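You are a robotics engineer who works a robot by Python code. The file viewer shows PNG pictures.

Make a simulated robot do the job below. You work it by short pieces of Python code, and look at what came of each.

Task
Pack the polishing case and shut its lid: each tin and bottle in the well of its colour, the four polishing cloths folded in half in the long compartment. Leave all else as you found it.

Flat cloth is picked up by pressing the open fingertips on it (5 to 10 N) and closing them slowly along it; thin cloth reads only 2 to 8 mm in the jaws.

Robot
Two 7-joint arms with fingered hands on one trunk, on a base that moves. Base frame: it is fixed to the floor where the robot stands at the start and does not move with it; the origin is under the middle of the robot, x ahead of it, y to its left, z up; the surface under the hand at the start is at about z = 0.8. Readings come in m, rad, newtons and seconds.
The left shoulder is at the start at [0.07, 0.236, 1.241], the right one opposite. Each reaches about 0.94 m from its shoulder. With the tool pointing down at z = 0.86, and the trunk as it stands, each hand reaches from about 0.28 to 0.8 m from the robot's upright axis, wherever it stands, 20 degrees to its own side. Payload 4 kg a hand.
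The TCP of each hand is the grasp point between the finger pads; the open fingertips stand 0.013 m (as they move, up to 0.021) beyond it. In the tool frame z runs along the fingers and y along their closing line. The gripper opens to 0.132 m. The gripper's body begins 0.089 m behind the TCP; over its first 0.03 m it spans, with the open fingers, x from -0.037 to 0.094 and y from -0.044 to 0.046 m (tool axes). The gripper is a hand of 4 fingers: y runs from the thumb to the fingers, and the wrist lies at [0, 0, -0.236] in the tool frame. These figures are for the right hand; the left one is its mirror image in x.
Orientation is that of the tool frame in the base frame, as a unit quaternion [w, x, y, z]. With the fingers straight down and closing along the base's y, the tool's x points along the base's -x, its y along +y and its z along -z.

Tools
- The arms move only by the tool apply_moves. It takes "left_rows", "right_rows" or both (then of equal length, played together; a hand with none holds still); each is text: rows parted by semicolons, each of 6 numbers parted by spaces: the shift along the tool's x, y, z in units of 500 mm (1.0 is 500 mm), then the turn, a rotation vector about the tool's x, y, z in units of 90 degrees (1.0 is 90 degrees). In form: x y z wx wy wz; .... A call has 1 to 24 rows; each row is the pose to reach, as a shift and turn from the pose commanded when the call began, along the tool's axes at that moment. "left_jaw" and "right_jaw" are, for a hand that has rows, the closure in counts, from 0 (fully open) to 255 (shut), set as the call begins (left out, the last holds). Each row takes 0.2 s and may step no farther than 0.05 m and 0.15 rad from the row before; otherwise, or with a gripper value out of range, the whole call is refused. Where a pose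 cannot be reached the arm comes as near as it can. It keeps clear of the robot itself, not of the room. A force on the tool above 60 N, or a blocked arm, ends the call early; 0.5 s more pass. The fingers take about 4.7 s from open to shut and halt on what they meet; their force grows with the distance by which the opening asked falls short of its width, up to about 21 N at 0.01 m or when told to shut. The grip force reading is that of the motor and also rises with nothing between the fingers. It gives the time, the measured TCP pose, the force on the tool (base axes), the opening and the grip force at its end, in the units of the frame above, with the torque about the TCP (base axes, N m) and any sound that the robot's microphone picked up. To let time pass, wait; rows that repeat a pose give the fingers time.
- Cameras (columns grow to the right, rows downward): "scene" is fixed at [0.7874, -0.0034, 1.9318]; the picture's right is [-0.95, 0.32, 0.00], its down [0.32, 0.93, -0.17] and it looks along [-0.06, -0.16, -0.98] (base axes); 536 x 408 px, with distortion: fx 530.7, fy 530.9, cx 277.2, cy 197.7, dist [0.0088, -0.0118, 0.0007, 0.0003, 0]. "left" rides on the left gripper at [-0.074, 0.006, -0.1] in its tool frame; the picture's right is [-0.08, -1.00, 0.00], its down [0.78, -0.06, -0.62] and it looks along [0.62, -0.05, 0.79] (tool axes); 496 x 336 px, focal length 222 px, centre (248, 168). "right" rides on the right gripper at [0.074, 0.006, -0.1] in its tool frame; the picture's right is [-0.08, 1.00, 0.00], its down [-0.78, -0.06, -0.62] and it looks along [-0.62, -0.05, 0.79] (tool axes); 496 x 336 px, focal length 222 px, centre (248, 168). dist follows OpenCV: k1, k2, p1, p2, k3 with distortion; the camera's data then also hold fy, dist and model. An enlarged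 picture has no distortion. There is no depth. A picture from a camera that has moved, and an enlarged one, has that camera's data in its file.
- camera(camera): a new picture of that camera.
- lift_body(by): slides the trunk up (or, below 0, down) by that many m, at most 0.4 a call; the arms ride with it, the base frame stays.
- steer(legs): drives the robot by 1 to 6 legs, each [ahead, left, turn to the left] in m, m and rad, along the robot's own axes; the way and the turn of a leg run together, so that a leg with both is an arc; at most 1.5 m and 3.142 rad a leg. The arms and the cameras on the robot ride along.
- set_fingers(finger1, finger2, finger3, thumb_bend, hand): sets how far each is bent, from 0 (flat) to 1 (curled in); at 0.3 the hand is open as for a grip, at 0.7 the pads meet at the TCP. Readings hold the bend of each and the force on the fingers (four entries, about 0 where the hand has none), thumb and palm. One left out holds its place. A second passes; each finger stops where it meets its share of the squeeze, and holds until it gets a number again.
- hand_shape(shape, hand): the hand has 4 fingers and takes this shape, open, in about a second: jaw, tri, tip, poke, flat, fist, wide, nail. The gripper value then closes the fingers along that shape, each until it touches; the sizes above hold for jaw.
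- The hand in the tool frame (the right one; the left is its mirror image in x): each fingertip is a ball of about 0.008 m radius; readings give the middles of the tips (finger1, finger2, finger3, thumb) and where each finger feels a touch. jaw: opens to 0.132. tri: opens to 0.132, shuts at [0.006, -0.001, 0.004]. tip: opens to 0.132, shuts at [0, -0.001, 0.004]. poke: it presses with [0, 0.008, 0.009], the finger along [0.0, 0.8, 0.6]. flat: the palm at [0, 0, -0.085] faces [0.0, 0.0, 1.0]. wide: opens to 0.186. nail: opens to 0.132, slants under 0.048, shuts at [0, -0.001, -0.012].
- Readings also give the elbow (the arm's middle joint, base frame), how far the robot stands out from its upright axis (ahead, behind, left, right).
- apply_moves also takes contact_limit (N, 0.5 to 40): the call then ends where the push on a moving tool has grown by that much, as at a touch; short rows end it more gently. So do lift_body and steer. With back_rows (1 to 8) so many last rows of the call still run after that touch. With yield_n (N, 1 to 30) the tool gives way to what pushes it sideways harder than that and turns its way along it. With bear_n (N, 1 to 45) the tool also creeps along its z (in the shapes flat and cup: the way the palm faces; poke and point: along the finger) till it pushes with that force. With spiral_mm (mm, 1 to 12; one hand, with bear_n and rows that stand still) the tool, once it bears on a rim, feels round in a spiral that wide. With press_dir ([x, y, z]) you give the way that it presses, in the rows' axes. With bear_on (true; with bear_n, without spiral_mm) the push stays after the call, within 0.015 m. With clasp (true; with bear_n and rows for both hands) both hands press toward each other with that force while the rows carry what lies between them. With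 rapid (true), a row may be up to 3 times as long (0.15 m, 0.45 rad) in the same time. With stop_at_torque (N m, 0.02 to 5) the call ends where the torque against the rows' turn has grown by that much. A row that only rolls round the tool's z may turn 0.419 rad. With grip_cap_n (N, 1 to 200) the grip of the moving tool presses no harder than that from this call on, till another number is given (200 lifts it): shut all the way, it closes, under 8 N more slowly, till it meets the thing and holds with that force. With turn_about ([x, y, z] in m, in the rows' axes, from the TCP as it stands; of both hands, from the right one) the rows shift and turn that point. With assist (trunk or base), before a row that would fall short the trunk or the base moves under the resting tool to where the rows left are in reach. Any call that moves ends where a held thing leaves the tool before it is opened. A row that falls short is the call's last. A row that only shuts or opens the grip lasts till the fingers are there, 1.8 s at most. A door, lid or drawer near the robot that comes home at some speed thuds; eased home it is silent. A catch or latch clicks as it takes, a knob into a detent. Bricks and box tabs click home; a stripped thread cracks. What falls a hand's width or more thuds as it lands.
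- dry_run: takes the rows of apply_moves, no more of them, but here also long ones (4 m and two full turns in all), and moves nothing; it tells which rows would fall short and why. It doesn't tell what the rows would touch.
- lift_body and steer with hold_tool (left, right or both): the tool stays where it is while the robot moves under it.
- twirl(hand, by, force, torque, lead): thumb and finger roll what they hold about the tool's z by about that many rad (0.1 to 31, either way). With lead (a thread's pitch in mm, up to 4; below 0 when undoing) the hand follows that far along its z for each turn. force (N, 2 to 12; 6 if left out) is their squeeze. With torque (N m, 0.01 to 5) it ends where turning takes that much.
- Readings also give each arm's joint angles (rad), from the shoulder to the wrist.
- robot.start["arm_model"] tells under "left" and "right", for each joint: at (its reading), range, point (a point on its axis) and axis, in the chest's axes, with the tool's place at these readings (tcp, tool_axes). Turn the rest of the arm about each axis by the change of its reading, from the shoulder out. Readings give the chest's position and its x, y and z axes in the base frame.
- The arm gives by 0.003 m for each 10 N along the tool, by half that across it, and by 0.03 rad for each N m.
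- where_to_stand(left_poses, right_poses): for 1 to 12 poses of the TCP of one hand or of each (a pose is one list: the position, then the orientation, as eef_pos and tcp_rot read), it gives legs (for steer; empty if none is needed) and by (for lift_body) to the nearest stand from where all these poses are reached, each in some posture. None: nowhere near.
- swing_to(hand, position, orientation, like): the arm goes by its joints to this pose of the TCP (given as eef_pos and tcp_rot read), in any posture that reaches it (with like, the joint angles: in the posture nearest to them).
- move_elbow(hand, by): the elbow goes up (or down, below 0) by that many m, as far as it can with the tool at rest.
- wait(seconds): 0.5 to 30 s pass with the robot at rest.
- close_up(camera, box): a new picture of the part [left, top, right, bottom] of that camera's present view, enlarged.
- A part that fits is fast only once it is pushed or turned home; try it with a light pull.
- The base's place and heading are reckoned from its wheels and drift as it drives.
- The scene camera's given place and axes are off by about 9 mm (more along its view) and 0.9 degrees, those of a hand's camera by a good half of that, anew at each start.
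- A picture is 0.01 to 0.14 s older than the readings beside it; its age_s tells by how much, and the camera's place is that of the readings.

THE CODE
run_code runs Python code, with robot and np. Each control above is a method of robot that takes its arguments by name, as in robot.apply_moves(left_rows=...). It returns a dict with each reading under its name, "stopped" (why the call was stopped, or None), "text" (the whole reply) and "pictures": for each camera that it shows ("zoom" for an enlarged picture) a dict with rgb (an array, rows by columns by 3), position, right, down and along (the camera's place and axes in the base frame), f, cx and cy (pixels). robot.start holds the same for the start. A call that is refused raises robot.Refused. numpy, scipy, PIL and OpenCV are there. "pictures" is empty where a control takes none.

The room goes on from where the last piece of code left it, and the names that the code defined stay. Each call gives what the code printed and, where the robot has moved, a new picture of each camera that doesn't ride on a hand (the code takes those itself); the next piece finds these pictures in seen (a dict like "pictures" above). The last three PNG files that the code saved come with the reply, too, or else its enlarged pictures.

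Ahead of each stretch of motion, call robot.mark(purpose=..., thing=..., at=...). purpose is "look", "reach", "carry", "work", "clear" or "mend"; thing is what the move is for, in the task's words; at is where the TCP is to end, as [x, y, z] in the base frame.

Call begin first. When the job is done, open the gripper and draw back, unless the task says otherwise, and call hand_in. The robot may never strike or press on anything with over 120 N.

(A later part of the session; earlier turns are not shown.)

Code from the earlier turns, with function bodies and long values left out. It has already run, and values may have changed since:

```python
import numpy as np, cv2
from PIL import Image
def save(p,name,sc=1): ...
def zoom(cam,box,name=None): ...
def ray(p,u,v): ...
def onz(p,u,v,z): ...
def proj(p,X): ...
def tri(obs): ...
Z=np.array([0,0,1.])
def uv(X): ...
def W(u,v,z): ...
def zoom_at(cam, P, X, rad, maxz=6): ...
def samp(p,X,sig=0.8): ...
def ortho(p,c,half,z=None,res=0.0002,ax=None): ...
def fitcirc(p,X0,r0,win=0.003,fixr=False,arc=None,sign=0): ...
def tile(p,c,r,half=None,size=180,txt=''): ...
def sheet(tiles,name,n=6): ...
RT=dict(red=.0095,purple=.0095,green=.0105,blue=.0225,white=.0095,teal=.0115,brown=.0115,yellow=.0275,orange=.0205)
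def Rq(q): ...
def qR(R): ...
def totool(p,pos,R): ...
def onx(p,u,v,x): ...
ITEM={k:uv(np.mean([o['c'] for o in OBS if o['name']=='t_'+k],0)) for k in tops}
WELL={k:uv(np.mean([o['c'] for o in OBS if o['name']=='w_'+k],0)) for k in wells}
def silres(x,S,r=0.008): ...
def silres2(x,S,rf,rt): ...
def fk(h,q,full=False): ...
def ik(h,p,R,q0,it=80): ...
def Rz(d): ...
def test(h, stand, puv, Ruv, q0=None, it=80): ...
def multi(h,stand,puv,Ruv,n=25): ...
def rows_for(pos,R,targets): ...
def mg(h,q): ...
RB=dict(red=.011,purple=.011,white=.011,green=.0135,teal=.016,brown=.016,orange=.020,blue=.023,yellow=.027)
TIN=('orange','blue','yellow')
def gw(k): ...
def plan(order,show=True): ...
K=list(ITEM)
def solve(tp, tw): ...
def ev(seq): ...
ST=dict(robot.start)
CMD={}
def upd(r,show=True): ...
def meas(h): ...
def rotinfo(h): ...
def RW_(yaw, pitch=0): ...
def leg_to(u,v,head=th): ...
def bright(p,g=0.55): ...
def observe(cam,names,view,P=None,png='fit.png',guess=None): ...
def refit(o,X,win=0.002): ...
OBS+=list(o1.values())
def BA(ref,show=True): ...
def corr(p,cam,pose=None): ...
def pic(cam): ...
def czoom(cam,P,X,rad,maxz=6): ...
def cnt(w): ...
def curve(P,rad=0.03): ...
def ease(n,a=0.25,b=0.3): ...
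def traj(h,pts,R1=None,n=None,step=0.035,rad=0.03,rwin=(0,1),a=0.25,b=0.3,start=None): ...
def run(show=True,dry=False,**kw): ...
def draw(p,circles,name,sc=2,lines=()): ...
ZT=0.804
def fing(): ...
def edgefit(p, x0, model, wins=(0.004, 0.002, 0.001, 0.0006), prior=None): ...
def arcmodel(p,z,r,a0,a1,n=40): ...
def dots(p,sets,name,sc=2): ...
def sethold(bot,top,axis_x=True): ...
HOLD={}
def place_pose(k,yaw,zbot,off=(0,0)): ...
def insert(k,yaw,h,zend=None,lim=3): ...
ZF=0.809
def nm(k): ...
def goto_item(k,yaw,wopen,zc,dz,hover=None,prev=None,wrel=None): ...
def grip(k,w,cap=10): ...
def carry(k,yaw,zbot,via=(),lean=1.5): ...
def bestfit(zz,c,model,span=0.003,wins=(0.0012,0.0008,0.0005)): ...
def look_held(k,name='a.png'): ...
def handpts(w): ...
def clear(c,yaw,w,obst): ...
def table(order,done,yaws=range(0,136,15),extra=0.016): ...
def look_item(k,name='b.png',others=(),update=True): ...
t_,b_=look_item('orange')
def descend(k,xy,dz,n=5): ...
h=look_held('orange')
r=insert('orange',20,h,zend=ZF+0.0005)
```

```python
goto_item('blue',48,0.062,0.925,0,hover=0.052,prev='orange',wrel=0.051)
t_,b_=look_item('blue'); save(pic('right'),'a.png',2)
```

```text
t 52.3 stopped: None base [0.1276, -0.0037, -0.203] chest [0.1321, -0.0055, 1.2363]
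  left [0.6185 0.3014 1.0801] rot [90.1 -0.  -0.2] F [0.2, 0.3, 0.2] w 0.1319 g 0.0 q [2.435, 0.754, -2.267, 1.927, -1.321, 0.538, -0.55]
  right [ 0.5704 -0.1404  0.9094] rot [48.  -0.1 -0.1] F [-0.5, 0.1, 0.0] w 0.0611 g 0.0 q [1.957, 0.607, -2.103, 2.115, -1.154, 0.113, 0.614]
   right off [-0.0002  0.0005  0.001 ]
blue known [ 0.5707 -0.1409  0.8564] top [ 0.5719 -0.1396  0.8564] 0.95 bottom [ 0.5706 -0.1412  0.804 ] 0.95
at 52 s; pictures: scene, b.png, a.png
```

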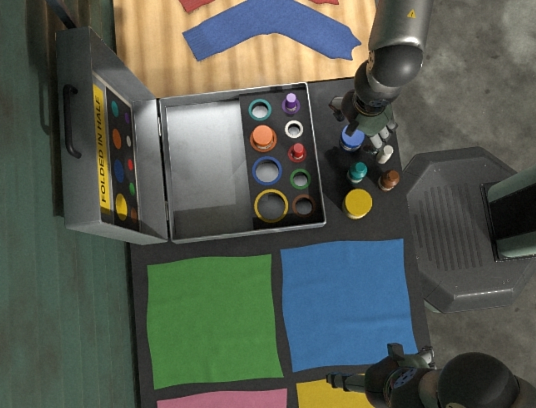

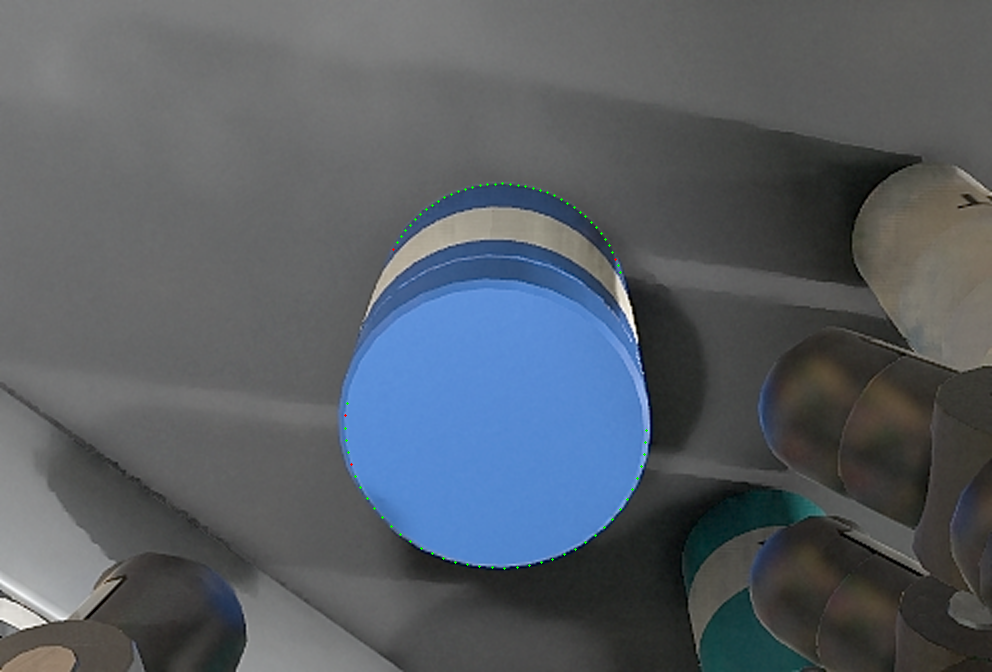

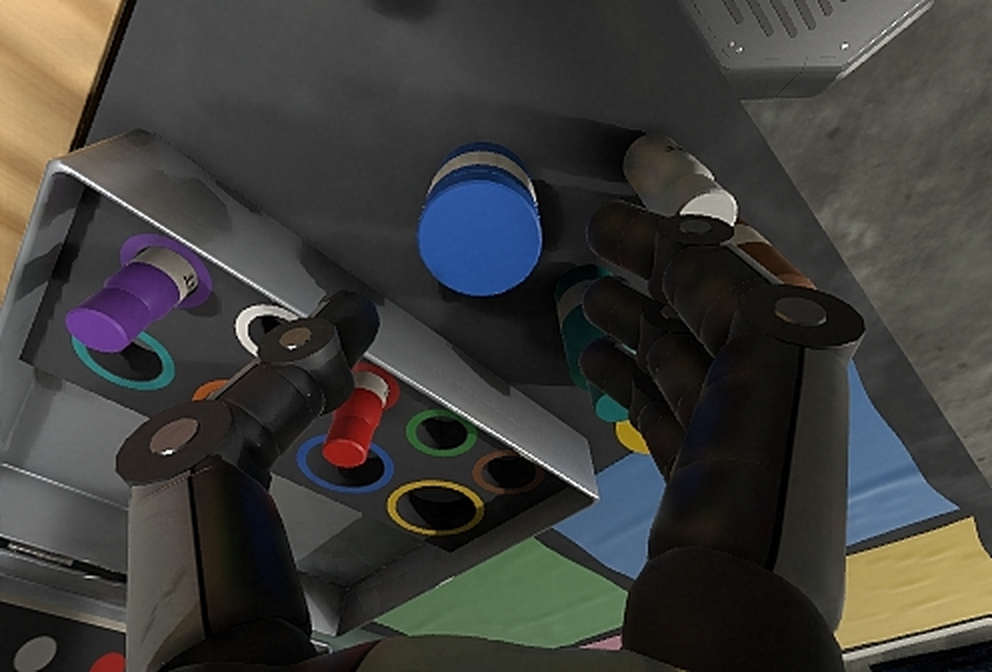

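```python
def descend(k,xy,dz,n=5,yoff=0.0015):
    ITEM[k][:2]=xy; it=ITEM[k]-uv(CMD['right'][1]@[0,yoff,0]); c0=uv(CMD['right'][0])
    robot.mark(purpose='reach',thing=nm(k),at=list(W(it[0],it[1],it[2]-dz)))
    r=run(right=traj('right',[(it[0],it[1],c0[2]-0.01),(it[0],it[1],it[2]-dz)],n=n,rad=0.008),show=False)
    print(r['stopped'],r['right_ft_force'],r['right_finger forces']); return r
descend('blue',t_[:2]*.3+b_[:2]*.7,0.007)
grip('blue',0.039,cap=12)
carry('blue',52,0.895,lean=0.5)
h=look_held('blue')
```

```text
None [-0.5, 0.1, 0.1] [0.1, 0.0, 0.0, 0.0, 0.0, 0.0]
grip w 0.0389 6.1 [-0.3, -0.2, 1.1] None
  tips [[0.0226, 0.0238, 0.0047], [0.0001, 0.0317, 0.0061], [-0.0227, 0.0237, 0.0046], [-0.0004, -0.0282, 0.0034]] forces [0.4, 5.3, 0.3, 0.1, 6.3, 0.0]
t 58.7 stopped: None base [0.1276, -0.0037, -0.203] chest [0.1332, -0.0051, 1.2368]
  left [0.6187 0.3018 1.08  ] rot [90.1 -0.  -0.2] F [0.2, 0.3, -0.2] w 0.1319 g 0.1 q [2.435, 0.756, -2.267, 1.93, -1.321, 0.536, -0.548]
  right [ 0.7595 -0.0888  0.8906] rot [52.1  0.5  0.2] F [-0.7, 0.0, -0.9] w 0.0408 g 4.1 q [1.817, 0.197, -2.187, 1.223, -1.107, 0.422, 0.147]
   right off [-0.0007  0.0014  0.0004]
  tips [[0.0225, 0.026, 0.0047], [0.0001, 0.0317, 0.0065], [-0.0227, 0.0257, 0.0047], [0.0001, -0.0304, 0.0041]] forces [0.0, 3.6, 0.1, 0.0, 3.6, 0.1]
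bottom [ 0.7577 -0.0882  0.8438] 1.0 pred [ 0.7588 -0.0887  0.8438] top [ 0.7593 -0.0862  0.8962] 0.925
well [ 0.757  -0.0893  0.8334] 1.0 known [ 0.7596 -0.09    0.8334] need [-0.662  -1.1188]
at 59 s; pictures: scene, a.png
```

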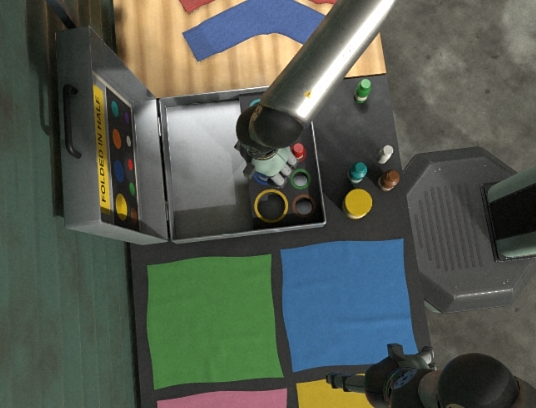

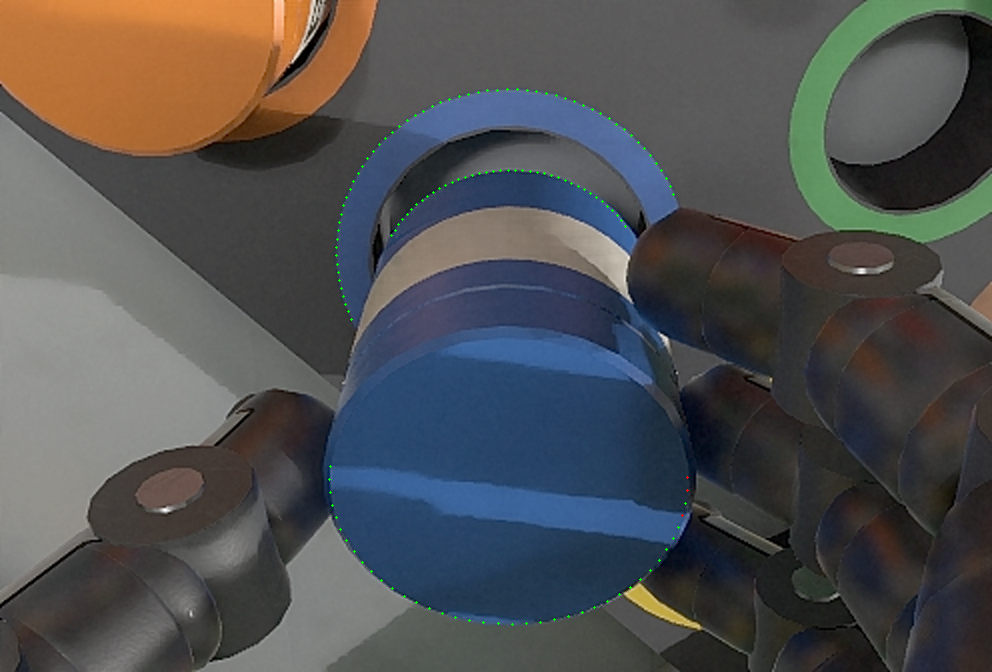

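```python
def insert(k,yaw,h,zend=None,lim=3,bias=0.001):
    CMD['right']=meas('right')
    sethold(h['bot'],h['top']+bias*(meas('right')[1]@[1,0,0])); WELL[k]=uv(h['well'])
    p1,R1_=place_pose(k,yaw,WELL[k][2]+0.004); p2,_=place_pose(k,yaw,zend or ZF+0.0005)
    n=int(np.ceil((p1[2]-p2[2])/0.008))
    tr=[(W(*p1),R1_)]+[(W(*(p1+(p2-p1)*t)),R1_) for t in np.arange(1,n+1)/n]
    robot.mark(purpose='carry',thing=nm(k),at=list(W(*p2)))
    r=run(right=tr,contact_limit=lim,show=False); z=r['right_eef_pos'][2]
    print(k,'insert: z',z,'target',round(p2[2],4),'F',r['right_ft_force'],(r['stopped'] or '')[:40]); 
    zz=czoom('right',pic('right'),W(*WELL[k])+0.02*Z,0.065); save(bright(zz,0.7),'ins.png',1)
    pos,R=meas('right'); top=pos+R@HOLD['b']+R@HOLD['a']*(ITEM[k][2]-ZT)
    xt,Pt,okt=bestfit(zz,top,arcmodel(zz,top[2]-.0008,0.0106 if k not in TIN else RB[k],80,280))
    slip=np.linalg.norm(xt-top[:2]); print('top shift in hand',round(slip,4),okt.mean())
    return abs(z-p2[2])<0.003 and slip<0.004
ok=insert('blue',52,h,bias=0.002)
if ok:
    goto_item('yellow',55,0.072,0.925,0,hover=0.053,prev='blue',wrel=0.057)
    t_,b_=look_item('yellow'); save(pic('right'),'a.png',2)
```

```text
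hold b [0.0005 0.0013 0.0468] lean deg [-0.4345  0.5319]
blue insert: z 0.8572 target 0.8563 F [-0.7, 0.2, 1.3] 
top shift in hand 0.0028 0.85
t 65.0 stopped: None base [0.1276, -0.0037, -0.203] chest [0.1324, -0.0045, 1.2355]
  left [0.6184 0.302  1.08  ] rot [90.1 -0.  -0.2] F [0.4, 0.6, 0.0] w 0.1319 g 0.1 q [2.436, 0.754, -2.267, 1.927, -1.321, 0.538, -0.55]
  right [0.5792 0.0036 0.9087] rot [54.7 -0.1  0.1] F [-0.6, 0.3, 0.1] w 0.0716 g 0.0 q [1.873, 0.222, -1.972, 1.89, -1.162, 0.173, 0.695]
   right off [0.     0.0007 0.0006]
yellow known [0.5792 0.0029 0.8551] top [0.578  0.003  0.8551] 1.0 bottom [0.578 0.002 0.804] 0.975
at 65 s; pictures: scene, ins.png, b.png, a.png
```

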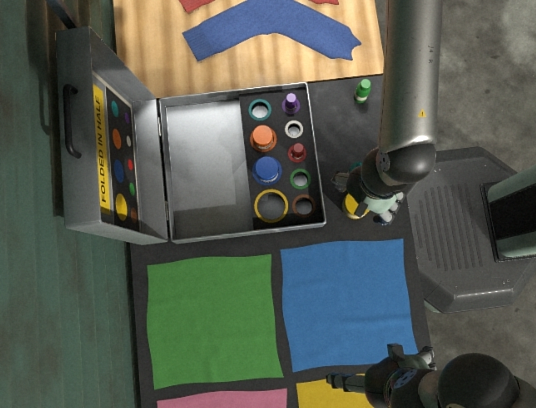

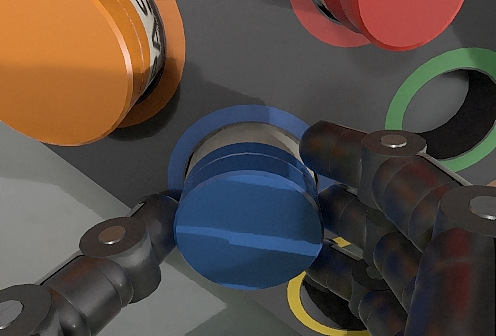

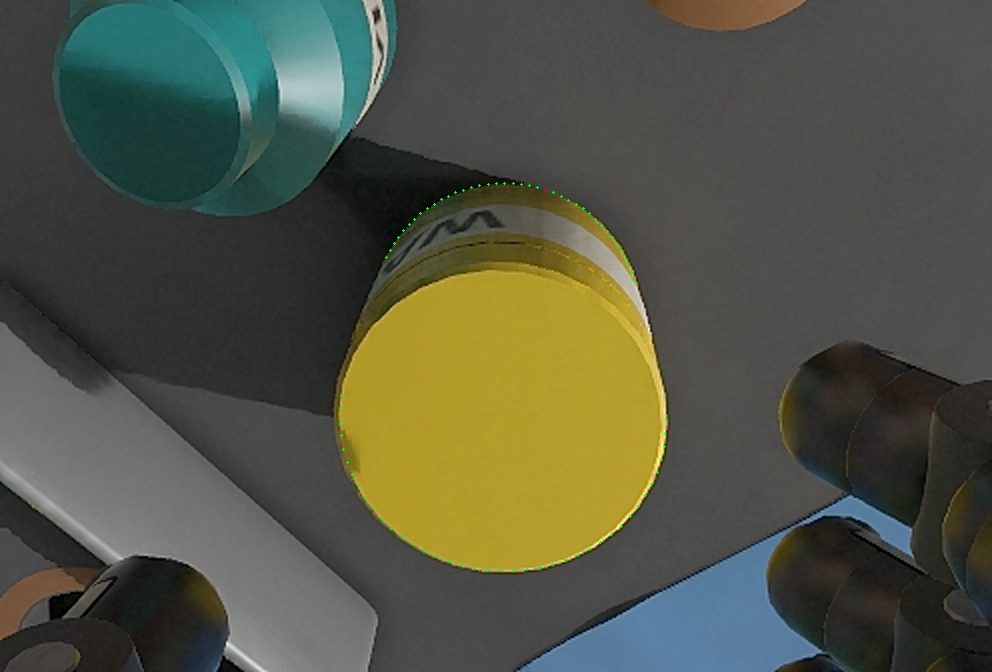

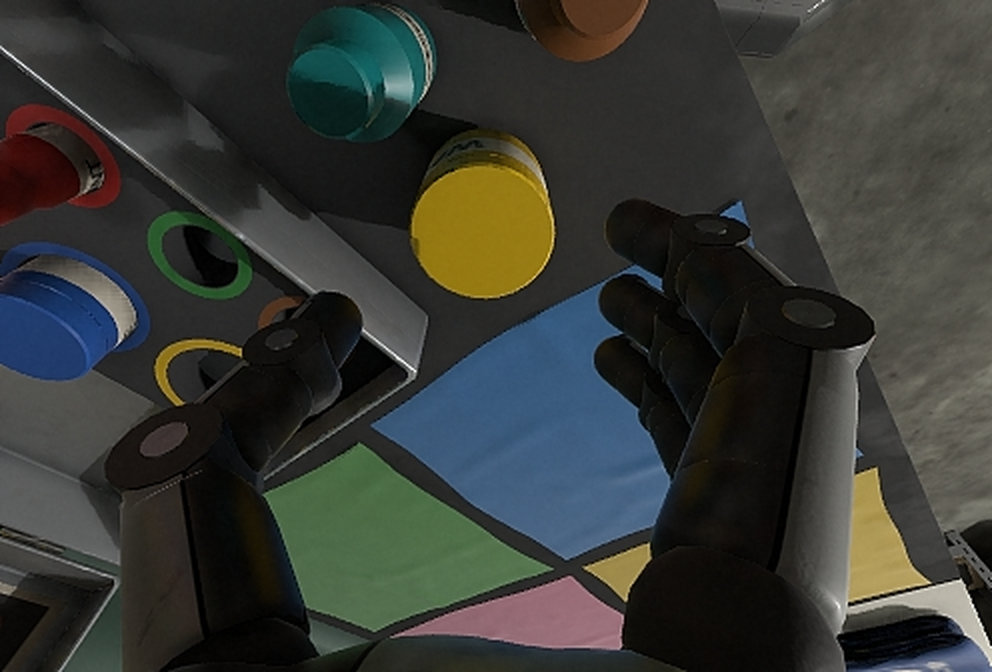

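```python
descend('yellow',t_[:2]*.4+b_[:2]*.6,0.006)
grip('yellow',0.046,cap=14)
WELL['yellow'][:2]+=[-0.002,0.0005]
carry('yellow',92,0.878,lean=0.5)
h=look_held('yellow')
```

```text
None [-0.7, 0.2, 0.3] [0.0, 0.0, 0.1, 0.0, 0.0, 0.0]
grip w 0.0474 6.7 [-0.4, -0.2, 0.4] None
  tips [[0.023, 0.0274, 0.0035], [-0.0002, 0.036, 0.0051], [-0.0235, 0.0293, 0.0052], [-0.0004, -0.0324, 0.0039]] forces [0.8, 5.2, 1.6, 0.0, 7.7, 0.0]
t 69.0 stopped: stopped in row 5 (right hand): the held thing left the tool; the commanded pose is now the measured one base [0.1276, -0.0037, -0.203] chest [0.1329, -0.0047, 1.2367]
  left [0.6191 0.302  1.0797] rot [90.1 -0.  -0.2] F [0.4, 0.3, 0.1] w 0.1319 g 0.1 q [2.433, 0.754, -2.267, 1.927, -1.319, 0.536, -0.548]
  right [0.5979 0.     0.9213] rot [59.  -0.1  0.2] F [-0.7, 0.2, 0.3] w 0.0441 g 0.0 q [1.908, 0.223, -1.991, 1.843, -1.152, 0.222, 0.574]
  tips [[0.0224, 0.0306, 0.0055], [0.0001, 0.0314, 0.0061], [-0.0235, 0.0308, 0.0058], [0.0008, -0.0325, 0.0038]] forces [0.1, 0.1, 0.0, 0.0, 0.0, 0.0]
bottom [0.5936 0.004  0.8756] 0.075 pred [0.5967 0.0005 0.8756] top [ 0.5937 -0.0047  0.9267] 0.15
well [ 0.7578 -0.0139  0.8336] 0.3 known [ 0.7575 -0.0133  0.8336] need [164.1998 -17.8538]
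at 69 s; pictures: scene, a.png
```

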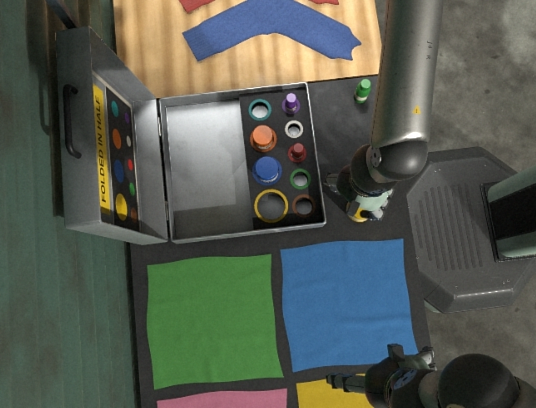

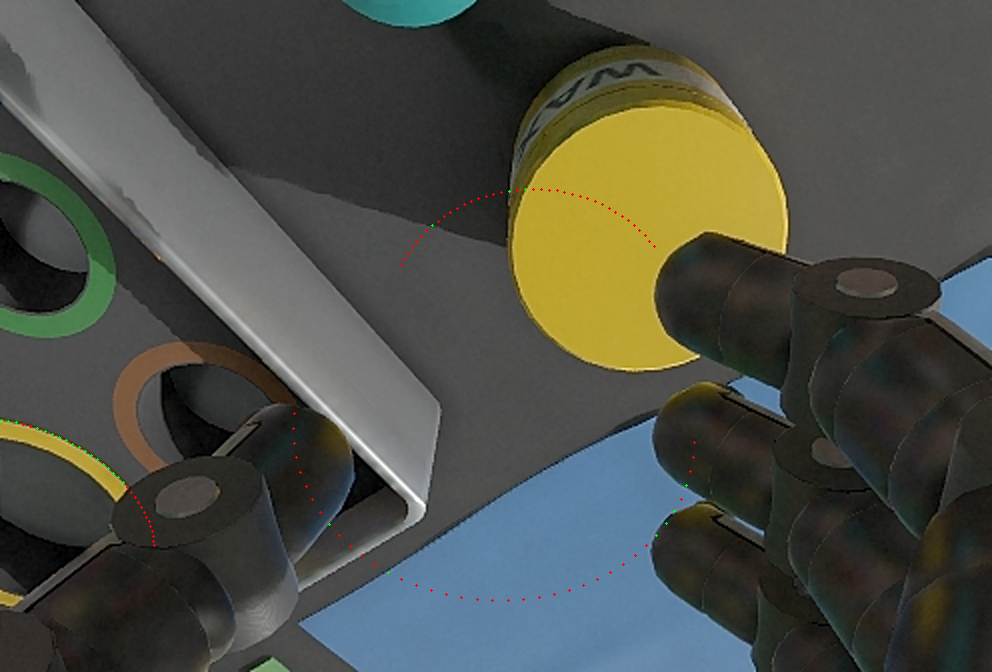

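```python
t_,b_=look_item('yellow'); save(pic('right'),'a.png',2)
print(ST['text'][-400:])
```

```text
yellow known [0.578  0.0024 0.8551] top [0.5773 0.0028 0.8551] 0.1 bottom [ 0.5778 -0.0012  0.804 ] 0.3
out the tool's z of: [2.443, -3.84]
trunk travel left (down, up): [-0.716, 0.224]
robot x, y, heading: [0.1276, -0.0037, -0.203]
stands out: [0.58, 0.29, 0.54, 0.35]
chest position: [0.1329, -0.0047, 1.2367]
chest axes: [[0.9792, -0.2028, -0.0039], [0.2028, 0.9792, -0.001], [0.004, 0.0002, 1.0]]
stopped in row 5 (right hand): the held thing left the tool; the commanded pose is now the measured one
at 69 s; pictures: b.png, a.png
```

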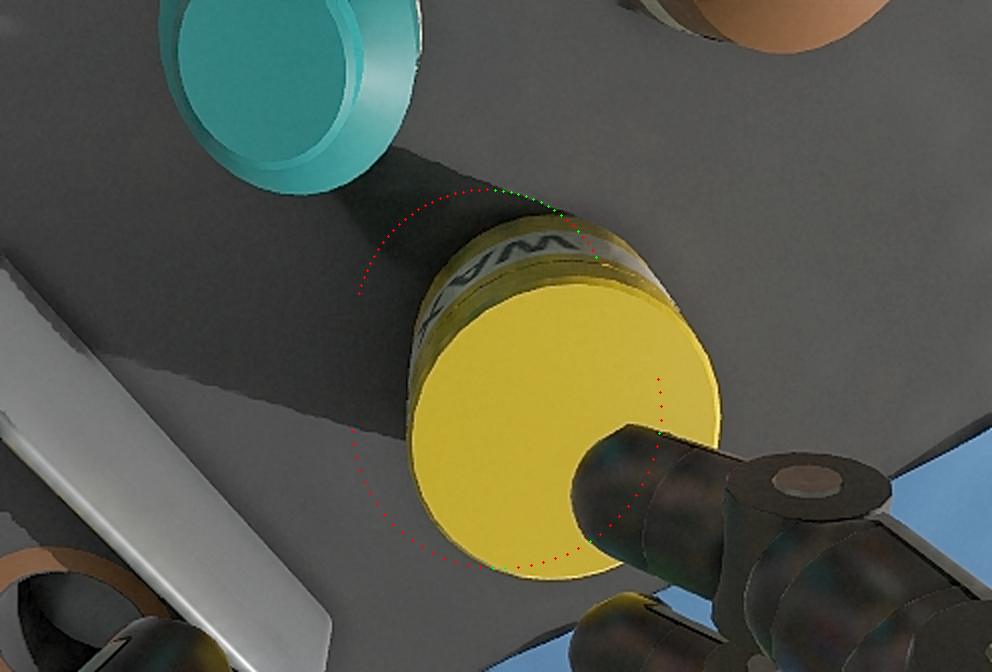

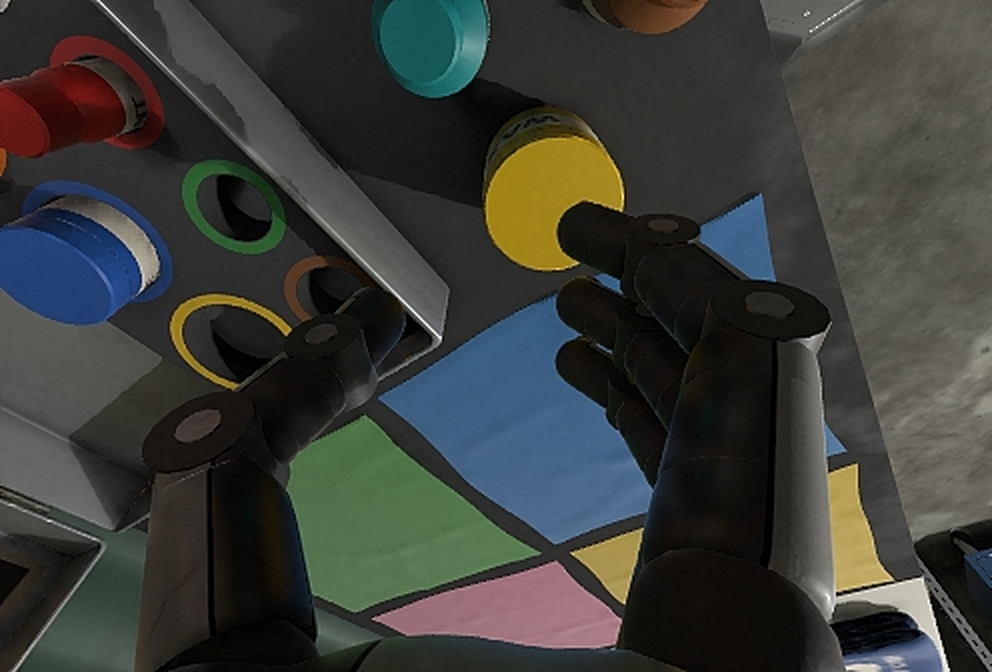

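```python
P=pic('right'); ITEM['yellow'][:2]=uv(onz(P,554/2,203/2,ITEM['yellow'][2]))[:2]
t_,b_=look_item('yellow'); xy=t_[:2]*.4+b_[:2]*.6; ITEM['yellow'][:2]=xy
table(['yellow'],['purple','red','orange','blue'],range(40,70,5))
CMD['right']=meas('right')
it=ITEM['yellow']-uv(RW_(52)@[0,0.001,0])
robot.mark(purpose='mend',thing='yellow tin',at=list(W(it[0],it[1],it[2]-0.009)))
if np.linalg.norm(t_[:2]-b_[:2])<0.003:
    r=run(right=traj('right',[(it[0],it[1],0.905),(it[0],it[1],it[2]-0.009)],RW_(52),n=9,rad=0.015,rwin=(0,0.5),a=0.4),right_jaw=cnt(0.072))
    grip('yellow',0.0,cap=20)
    save(bright(pic('right'),0.7),'a.png',2)
```

```text
yellow known [0.5684 0.0084 0.8551] top [0.5701 0.011  0.8551] 0.675 bottom [0.5702 0.0096 0.804 ] 1.0
yellow  40:18te/-8le 45:23te/-7le 50:27te/-6le 55:31br/-4le 60:27br/-2le 65:23br/-0le
t 71.1 stopped: None base [0.1276, -0.0037, -0.203] chest [0.1326, -0.0047, 1.2367]
  left [0.6187 0.3018 1.08  ] rot [90.1 -0.  -0.2] F [0.4, 0.7, -0.1] w 0.1319 g 0.0 q [2.435, 0.756, -2.267, 1.929, -1.319, 0.536, -0.548]
  right [0.5706 0.0101 0.8464] rot [51.8  0.  -0.2] F [-0.6, 0.2, 0.3] w 0.0715 g 0.0 q [1.751, 0.175, -2.033, 1.841, -1.112, 0.056, 0.738]
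   right off [-0.0004  0.0006  0.0003]
grip w 0.0444 20.5 [-0.3, -0.2, 0.3] None
  tips [[0.0227, 0.0232, 0.0053], [0.0001, 0.0338, 0.005], [-0.0229, 0.0238, 0.0051], [0.0005, -0.0348, 0.0022]] forces [6.5, 5.9, 6.4, 0.1, 18.3, 0.0]
at 73 s; pictures: scene, b.png, a.png
```

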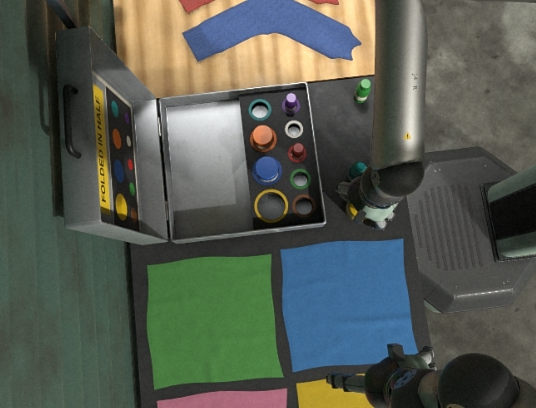

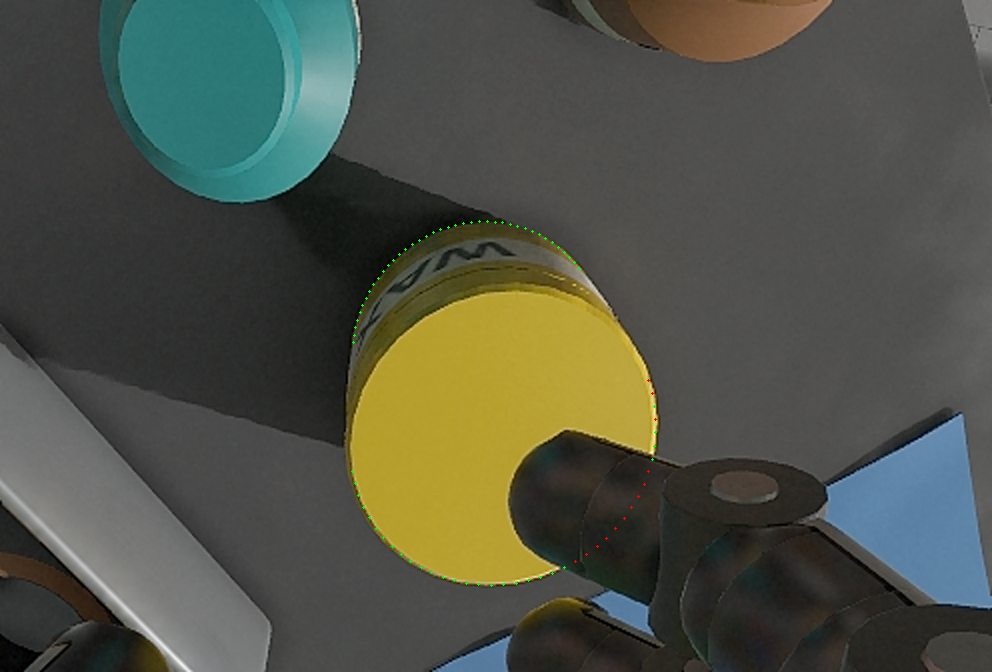

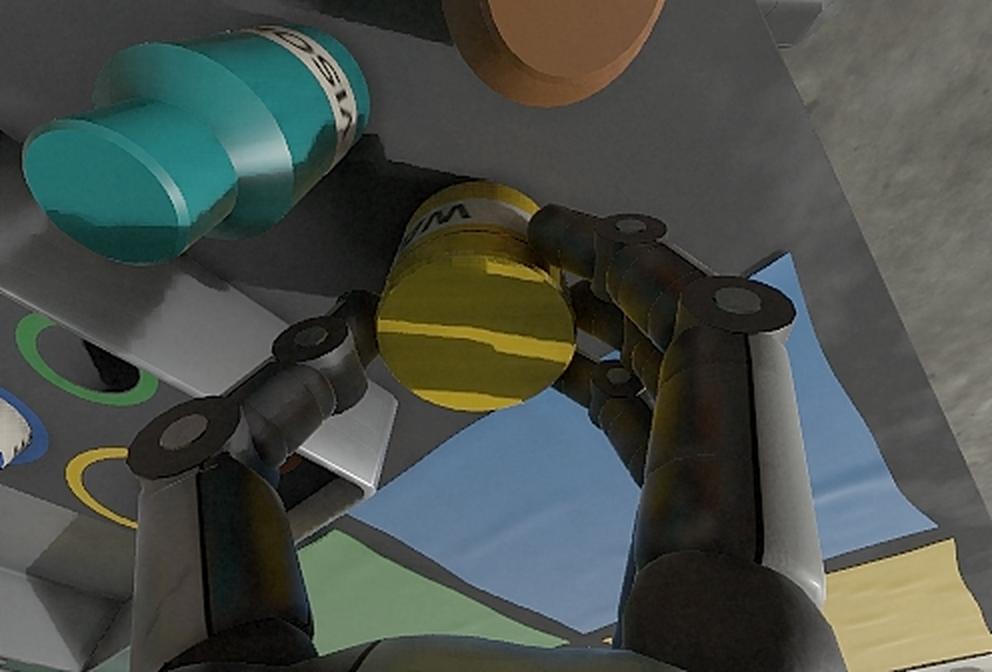

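```python
r=carry('yellow',92,0.878,lean=0.5)
h=look_held('yellow')
```

```text
t 76.6 stopped: None base [0.1276, -0.0037, -0.203] chest [0.1333, -0.0045, 1.2366]
  left [0.6187 0.302  1.0799] rot [90.1 -0.  -0.2] F [0.4, 0.3, -0.1] w 0.1319 g 0.1 q [2.435, 0.756, -2.267, 1.93, -1.321, 0.536, -0.546]
  right [ 0.759  -0.0134  0.8865] rot [91.8  0.4 -0.1] F [-0.5, 0.2, -1.0] w 0.0442 g 19.6 q [1.808, 0.0, -2.234, 1.108, -1.061, 0.501, -0.438]
   right off [ 0.0009 -0.0002  0.0002]
  tips [[0.0226, 0.0229, 0.005], [0.0001, 0.0338, 0.005], [-0.0229, 0.0238, 0.0051], [0.0005, -0.0348, 0.0022]] forces [6.4, 6.0, 6.7, 0.0, 18.3, 0.0]
bottom [ 0.7587 -0.013   0.8438] 0.9 pred [ 0.7585 -0.0136  0.8438] top [ 0.7583 -0.0116  0.8949] 0.975
well [ 0.756  -0.0136  0.8336] 0.95 known [ 0.7575 -0.0133  0.8336] need [-2.6875 -0.6236]
at 77 s; pictures: scene, a.png
```

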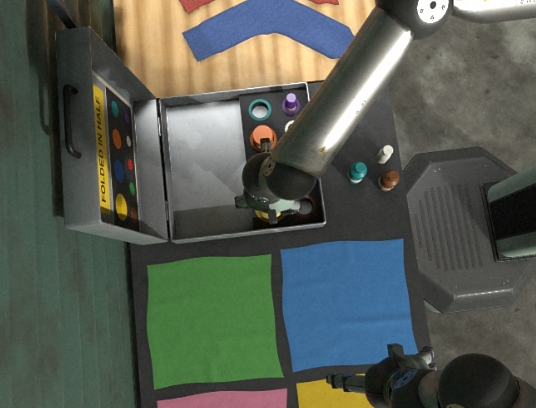

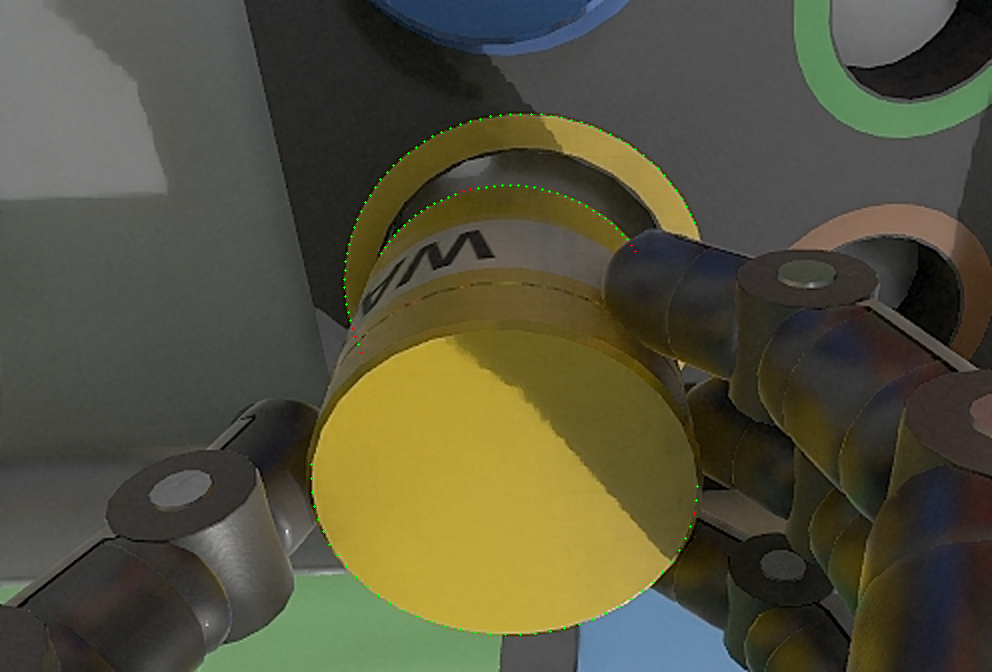

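```python
ok=insert('yellow',92,h,bias=0.0013); print(ok)
dn=['purple','red','orange','blue','yellow']
table(['brown','teal','green','white'],dn,range(70,111,10)); print()
table(['brown','white','green','teal'],dn,range(70,111,10)); print()
table(['white','green','brown','teal'],dn,range(70,111,10))
```

```text
hold b [-0.0005 -0.      0.0427] lean deg [-0.0219  0.8189]
yellow insert: z 0.8525 target 0.8522 F [-0.9, 0.5, 0.6] stopped in row 5 (right hand): the force
top shift in hand 0.0019 0.95
True
brown  70:11te/18ye 80:12te/18ye 90:16te/18ye 100:19wh/19ye 110:14wh/20ye
teal  70:21wh/19pu 80:19wh/22pu 90:20wh/22pu 100:22wh/23pu 110:25wh/20pu
green  70:83fr/7br 80:82fr/12br 90:81fr/18bl 100:82fr/17re 110:83fr/11re
white  70:104fr/9fr 80:102fr/9fr 90:102fr/10fr 100:102fr/9fr 110:104fr/9fr

brown  70:11te/18ye 80:12te/18ye 90:16te/18ye 100:19wh/19ye 110:14wh/20ye
white  70:28te/9fr 80:22te/9fr 90:16te/10fr 100:12te/9fr 110:8te/9fr
green  70:83fr/7br 80:82fr/12br 90:81fr/18bl 100:82fr/17re 110:83fr/11re
teal  70:54fr/19pu 80:53fr/22pu 90:53fr/22pu 100:53fr/23pu 110:54fr/20pu

white  70:8br/9fr 80:14br/9fr 90:16te/10fr 100:12te/9fr 110:8te/9fr
green  70:83fr/16bl 80:82fr/16bl 90:81fr/18bl 100:82fr/17re 110:83fr/11re
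brown  70:11te/18ye 80:12te/18ye 90:16te/18ye 100:20te/18gr 110:25te/13gr
teal  70:54fr/19pu 80:53fr/22pu 90:53fr/22pu 100:53fr/23pu 110:54fr/20pu
at 79 s; pictures: scene, ins.png
```

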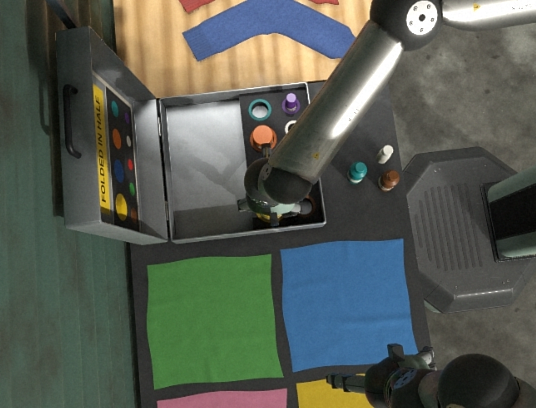

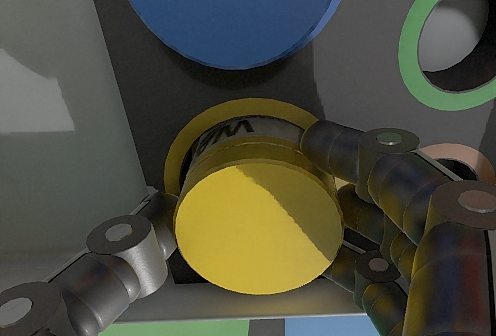

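```python
def fetch(k,yaw,prev,wrel,zc,zbot,yaw2=None,hover=0.03,wg=0.012,via=()):
    r=goto_item(k,yaw,0.038,zc,0,hover=hover,prev=prev,wrel=wrel)
    t_,b_=look_item(k)
    if np.linalg.norm(t_[:2]-b_[:2])>0.003 or np.linalg.norm(t_[:2]-ITEM[k][:2])>0.005: print('check'); return None
    descend(k,t_[:2]*.5+b_[:2]*.5,0.0055,n=4)
    grip(k,wg,cap=14)
    r=carry(k,yaw2 or yaw,zbot,lean=2.0,via=via)
    return look_held(k)
for k in('brown','green','white','teal'): WELL[k][:2]+=[-0.002,0.0004]
h=fetch('brown',92,'yellow',0.066,0.925,0.872)
```

```text
t 84.3 stopped: None base [0.1276, -0.0037, -0.203] chest [0.1325, -0.0049, 1.2385]
  left [0.6187 0.3016 1.0799] rot [90.1 -0.  -0.2] F [0.5, 0.0, 0.0] w 0.1319 g 0.1 q [2.429, 0.756, -2.269, 1.929, -1.318, 0.532, -0.546]
  right [ 0.5078 -0.0392  0.9208] rot [92.3  0.1  0.2] F [-0.6, 0.0, 0.2] w 0.0385 g 0.1 q [1.906, 0.356, -1.944, 2.208, -1.182, 0.103, 0.208]
   right off [-0.0003 -0.0016  0.0003]
brown known [ 0.5081 -0.0376  0.8905] top [ 0.5074 -0.0383  0.8905] 1.0 bottom [ 0.5083 -0.0348  0.804 ] 0.825
check
at 84 s; pictures: scene, b.png
```

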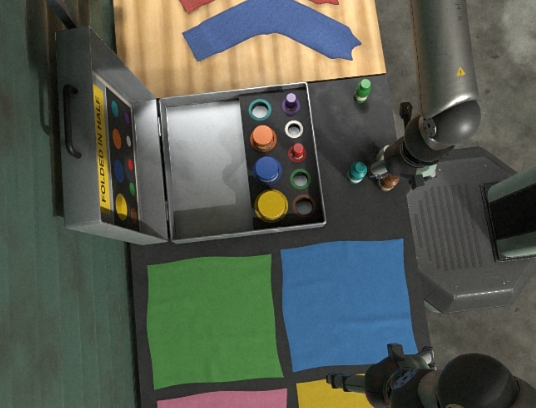

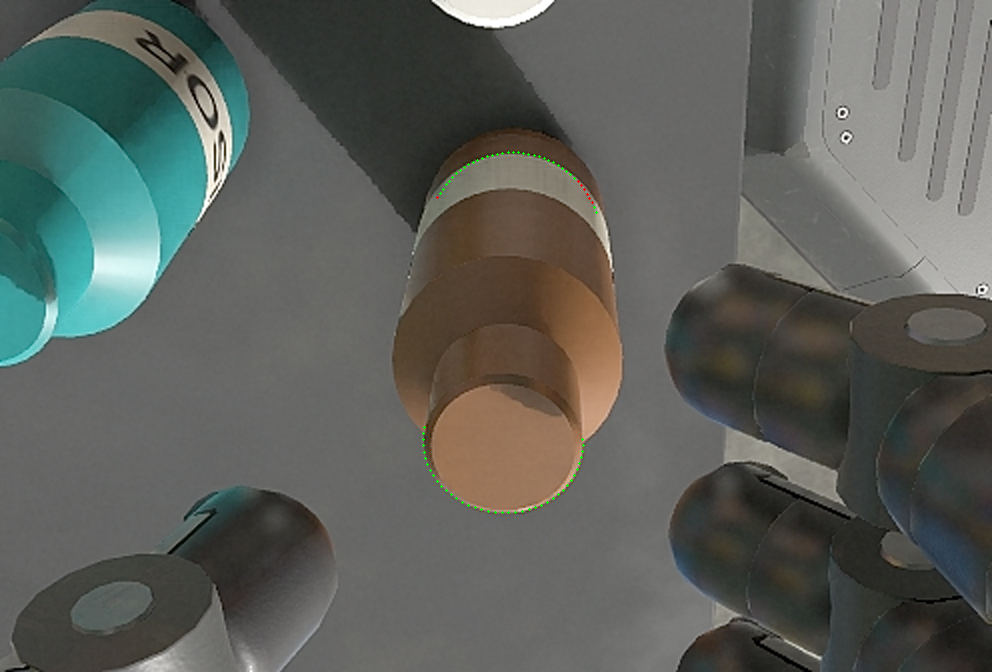

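```python
CMD['right']=meas('right')
descend('brown',t_[:2],0.0055,n=4)
grip('brown',0.012,cap=14)
r=carry('brown',92,0.872,lean=2.0,via=[(0.57,-0.01)])
h=look_held('brown')
```

```text
None [-0.7, 0.2, 0.3] [0.0, 0.0, 0.0, 0.1, 0.1, 0.1]
grip w 0.011 0.0 [-0.6, 0.1, 0.4] None
  tips [[0.0227, 0.014, 0.0058], [0.0003, 0.0126, 0.0044], [-0.0231, 0.0124, 0.0056], [-0.0002, -0.0146, 0.0025]] forces [0.1, 0.1, 0.0, 0.0, 0.0, 0.0]
t 89.8 stopped: None base [0.1276, -0.0037, -0.203] chest [0.133, -0.0045, 1.2369]
  left [0.6185 0.3021 1.0799] rot [90.1 -0.  -0.2] F [0.3, 0.0, 0.2] w 0.1319 g 0.0 q [2.435, 0.756, -2.267, 1.93, -1.319, 0.536, -0.548]
  right [ 0.6924 -0.0056  0.9239] rot [91.8  2.2 -0.2] F [-0.7, 0.0, 0.2] w 0.0113 g 0.1 q [1.866, 0.127, -2.047, 1.412, -1.194, 0.387, -0.318]
   right off [ 0.0005 -0.0004 -0.0002]
  tips [[0.0227, 0.014, 0.0058], [0.0002, 0.0144, 0.0053], [-0.0231, 0.0124, 0.0056], [-0.0002, -0.0146, 0.0025]] forces [0.0, 0.0, 0.0, 0.0, 0.1, 0.0]
bottom [ 0.6883 -0.0106  0.8431] 1.0 pred [ 0.6897 -0.0062  0.8431] top [ 0.6874 -0.0075  0.9296] 0.35
well [ 0.6883 -0.0058  0.8334] 1.0 known [ 0.6893 -0.0054  0.8334] need [-0.0638  4.7443]
at 90 s; pictures: scene, a.png
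```

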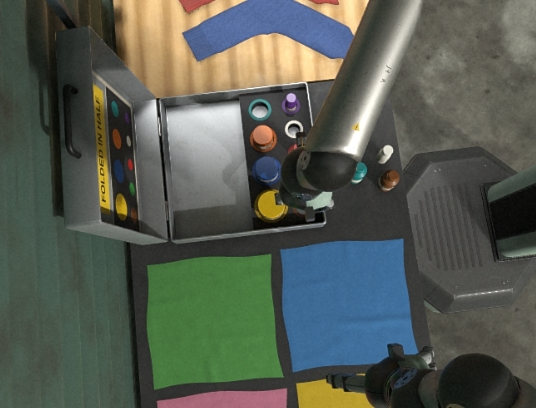

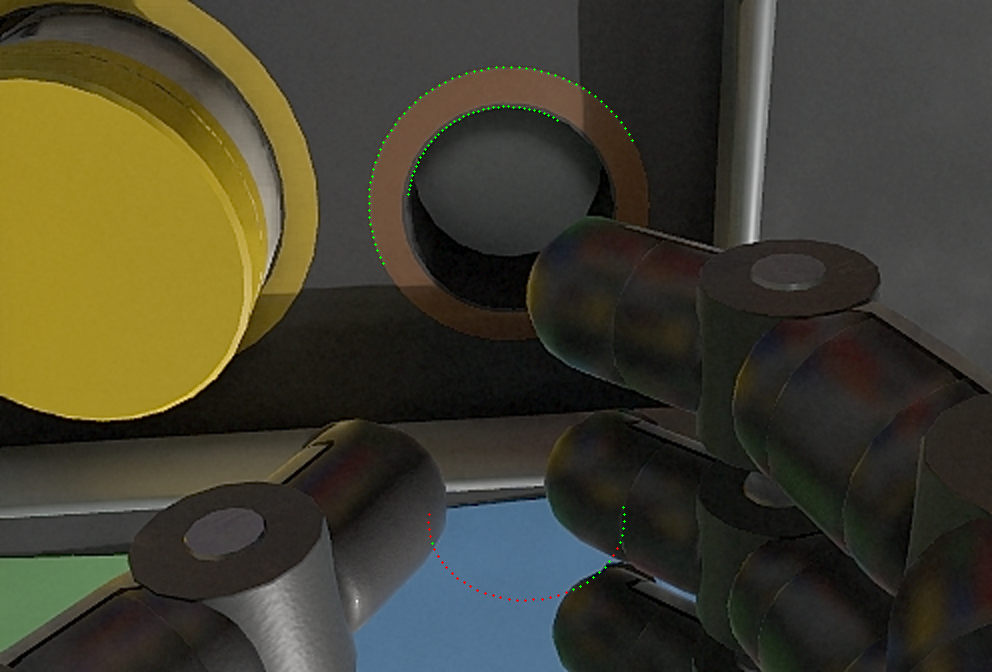

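```python
Sr=robot.camera(camera='scene')['pictures']['scene']
oo=[o for o in OBS if o['cam']=='scene' and o['name']=='t_brown'][0]
p=zoom_at('scene',Sr,oo['c'],RT['brown']*1.7)
Image.fromarray(np.hstack([oo['p']['rgb'],p['rgb']])).save('a.png')
print(oo['p']['cx'],oo['p']['cy'],p['cx'],p['cy'])
zz2=corr(zoom('left',[165,165,255,260]),'left'); save(zz2,'b.png',2)
print(ITEM['brown'],t_,HOLD)
```

```text
-421.6 333.4 -430.0 340.4
[0.5701 0.011  0.8905] [0.5701 0.011  0.8551] {'b': array([ 0.0004, -0.0004,  0.0808]), 'a': array([-0.0026,  0.0379, -0.9993])}
at 90 s; pictures: a.png, b.png
```

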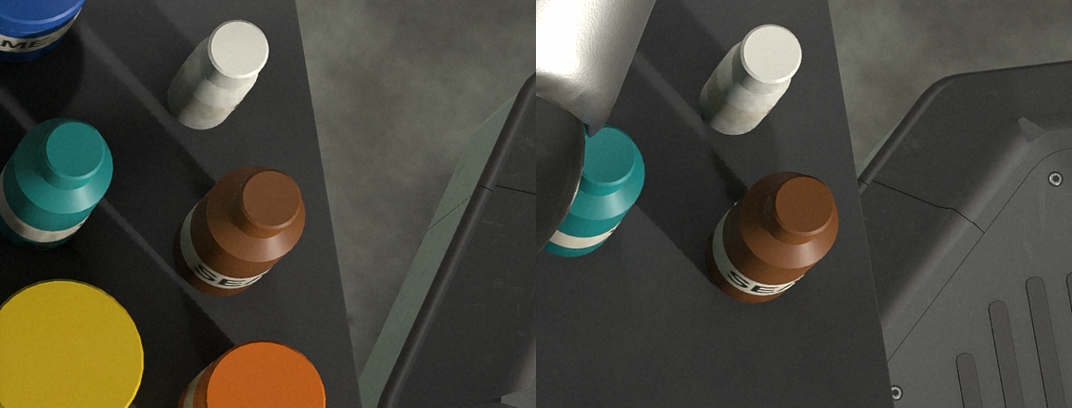

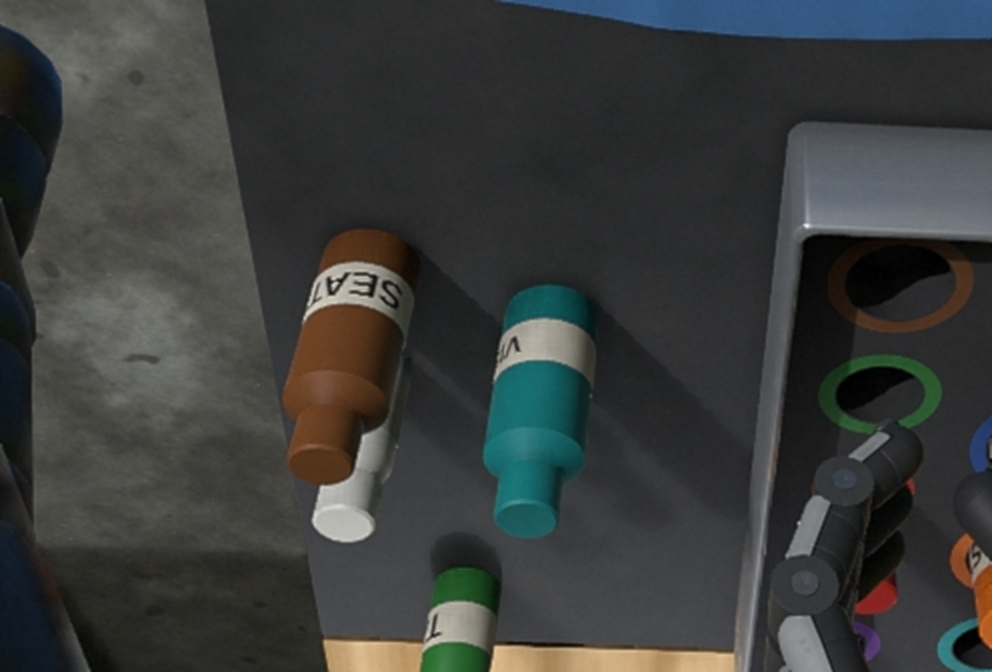

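```python
def grip(k,w,cap=10):
    r=run(right=[CMD['right']],right_jaw=cnt(w),grip_cap_n=cap,show=False); print('grip w',r['right_width'],r['right_grasp_force'],r['right_ft_force'],r['stopped']); fing()
    assert r['right_finger forces'][4]>1.5,'no grip'
    pos,R=meas('right'); it=ITEM[k]; HOLD.update(b=R.T@(W(it[0],it[1],ZT)-pos),a=R.T@Z)
ITEM['brown'][:2]=[0.5074,-0.0383]
it=ITEM['brown']-uv(RW_(92)@[0,0.0015,0]); CMD['right']=meas('right')
robot.mark(purpose='mend',thing='brown bottle',at=list(W(it[0],it[1],it[2]-0.0055)))
r=run(right=traj('right',[(0.6,-0.02,0.928),(it[0],it[1],0.928),(it[0],it[1],it[2]-0.0055)],RW_(92),step=0.028,rad=0.018,b=0.4),right_jaw=cnt(0.038))
tt,bb=look_item('brown')
assert np.linalg.norm(tt[:2]-uv(meas('right')[0])[:2])<0.004
grip('brown',0.012,cap=14)
r=carry('brown',92,0.872,lean=2.0,via=[(0.57,-0.01)])
h=look_held('brown')
```

```text
t 92.5 stopped: None base [0.1276, -0.0037, -0.203] chest [0.1323, -0.0051, 1.2384]
  left [0.6185 0.3018 1.0799] rot [90.1 -0.  -0.2] F [0.4, 0.3, 0.0] w 0.1319 g 0.1 q [2.431, 0.756, -2.269, 1.93, -1.318, 0.532, -0.546]
  right [ 0.5084 -0.0389  0.8854] rot [92.3 -0.  -0.2] F [-0.6, 0.0, 0.3] w 0.038 g 0.2 q [1.829, 0.332, -1.99, 2.171, -1.164, 0.016, 0.185]
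   right off [-0.0005 -0.0007  0.0004]
brown known [ 0.5074 -0.0383  0.8905] top [ 0.5073 -0.038   0.8905] 1.0 bottom [ 0.5079 -0.0388  0.804 ] 0.975
grip w 0.0149 7.7 [-0.7, 0.0, 0.3] None
  tips [[0.0227, 0.0092, 0.0035], [0.0004, 0.0187, 0.0056], [-0.0233, 0.0114, 0.0029], [0.0003, -0.0136, 0.0022]] forces [0.1, 5.0, 0.0, 0.1, 5.2, 0.0]
t 97.0 stopped: None base [0.1276, -0.0037, -0.203] chest [0.133, -0.0047, 1.2366]
  left [0.6185 0.3021 1.0798] rot [90.1 -0.  -0.2] F [0.3, 0.2, 0.0] w 0.1319 g 0.0 q [2.435, 0.756, -2.267, 1.93, -1.319, 0.536, -0.548]
  right [ 0.6916 -0.006   0.9248] rot [91.9  2.  -0.2] F [-0.7, 0.1, -0.4] w 0.014 g 4.7 q [1.878, 0.127, -2.063, 1.424, -1.176, 0.398, -0.307]
   right off [ 0.0004 -0.0001 -0.    ]
  tips [[0.0235, 0.0115, 0.0042], [0.0002, 0.0161, 0.0063], [-0.0232, 0.0129, 0.0039], [0.0001, -0.0168, 0.0025]] forces [0.1, 3.7, 0.1, 0.1, 3.6, 0.0]
bottom [ 0.6895 -0.0008  0.8433] 0.775 pred [ 0.6896 -0.0054  0.8433] top [ 0.6895 -0.0051  0.9298] 0.975
well [ 0.6882 -0.006   0.8334] 0.9833333333333333 known [ 0.6893 -0.0054  0.8334] need [-1.2682 -5.1989]
at 97 s; pictures: scene, b.png, a.png
```

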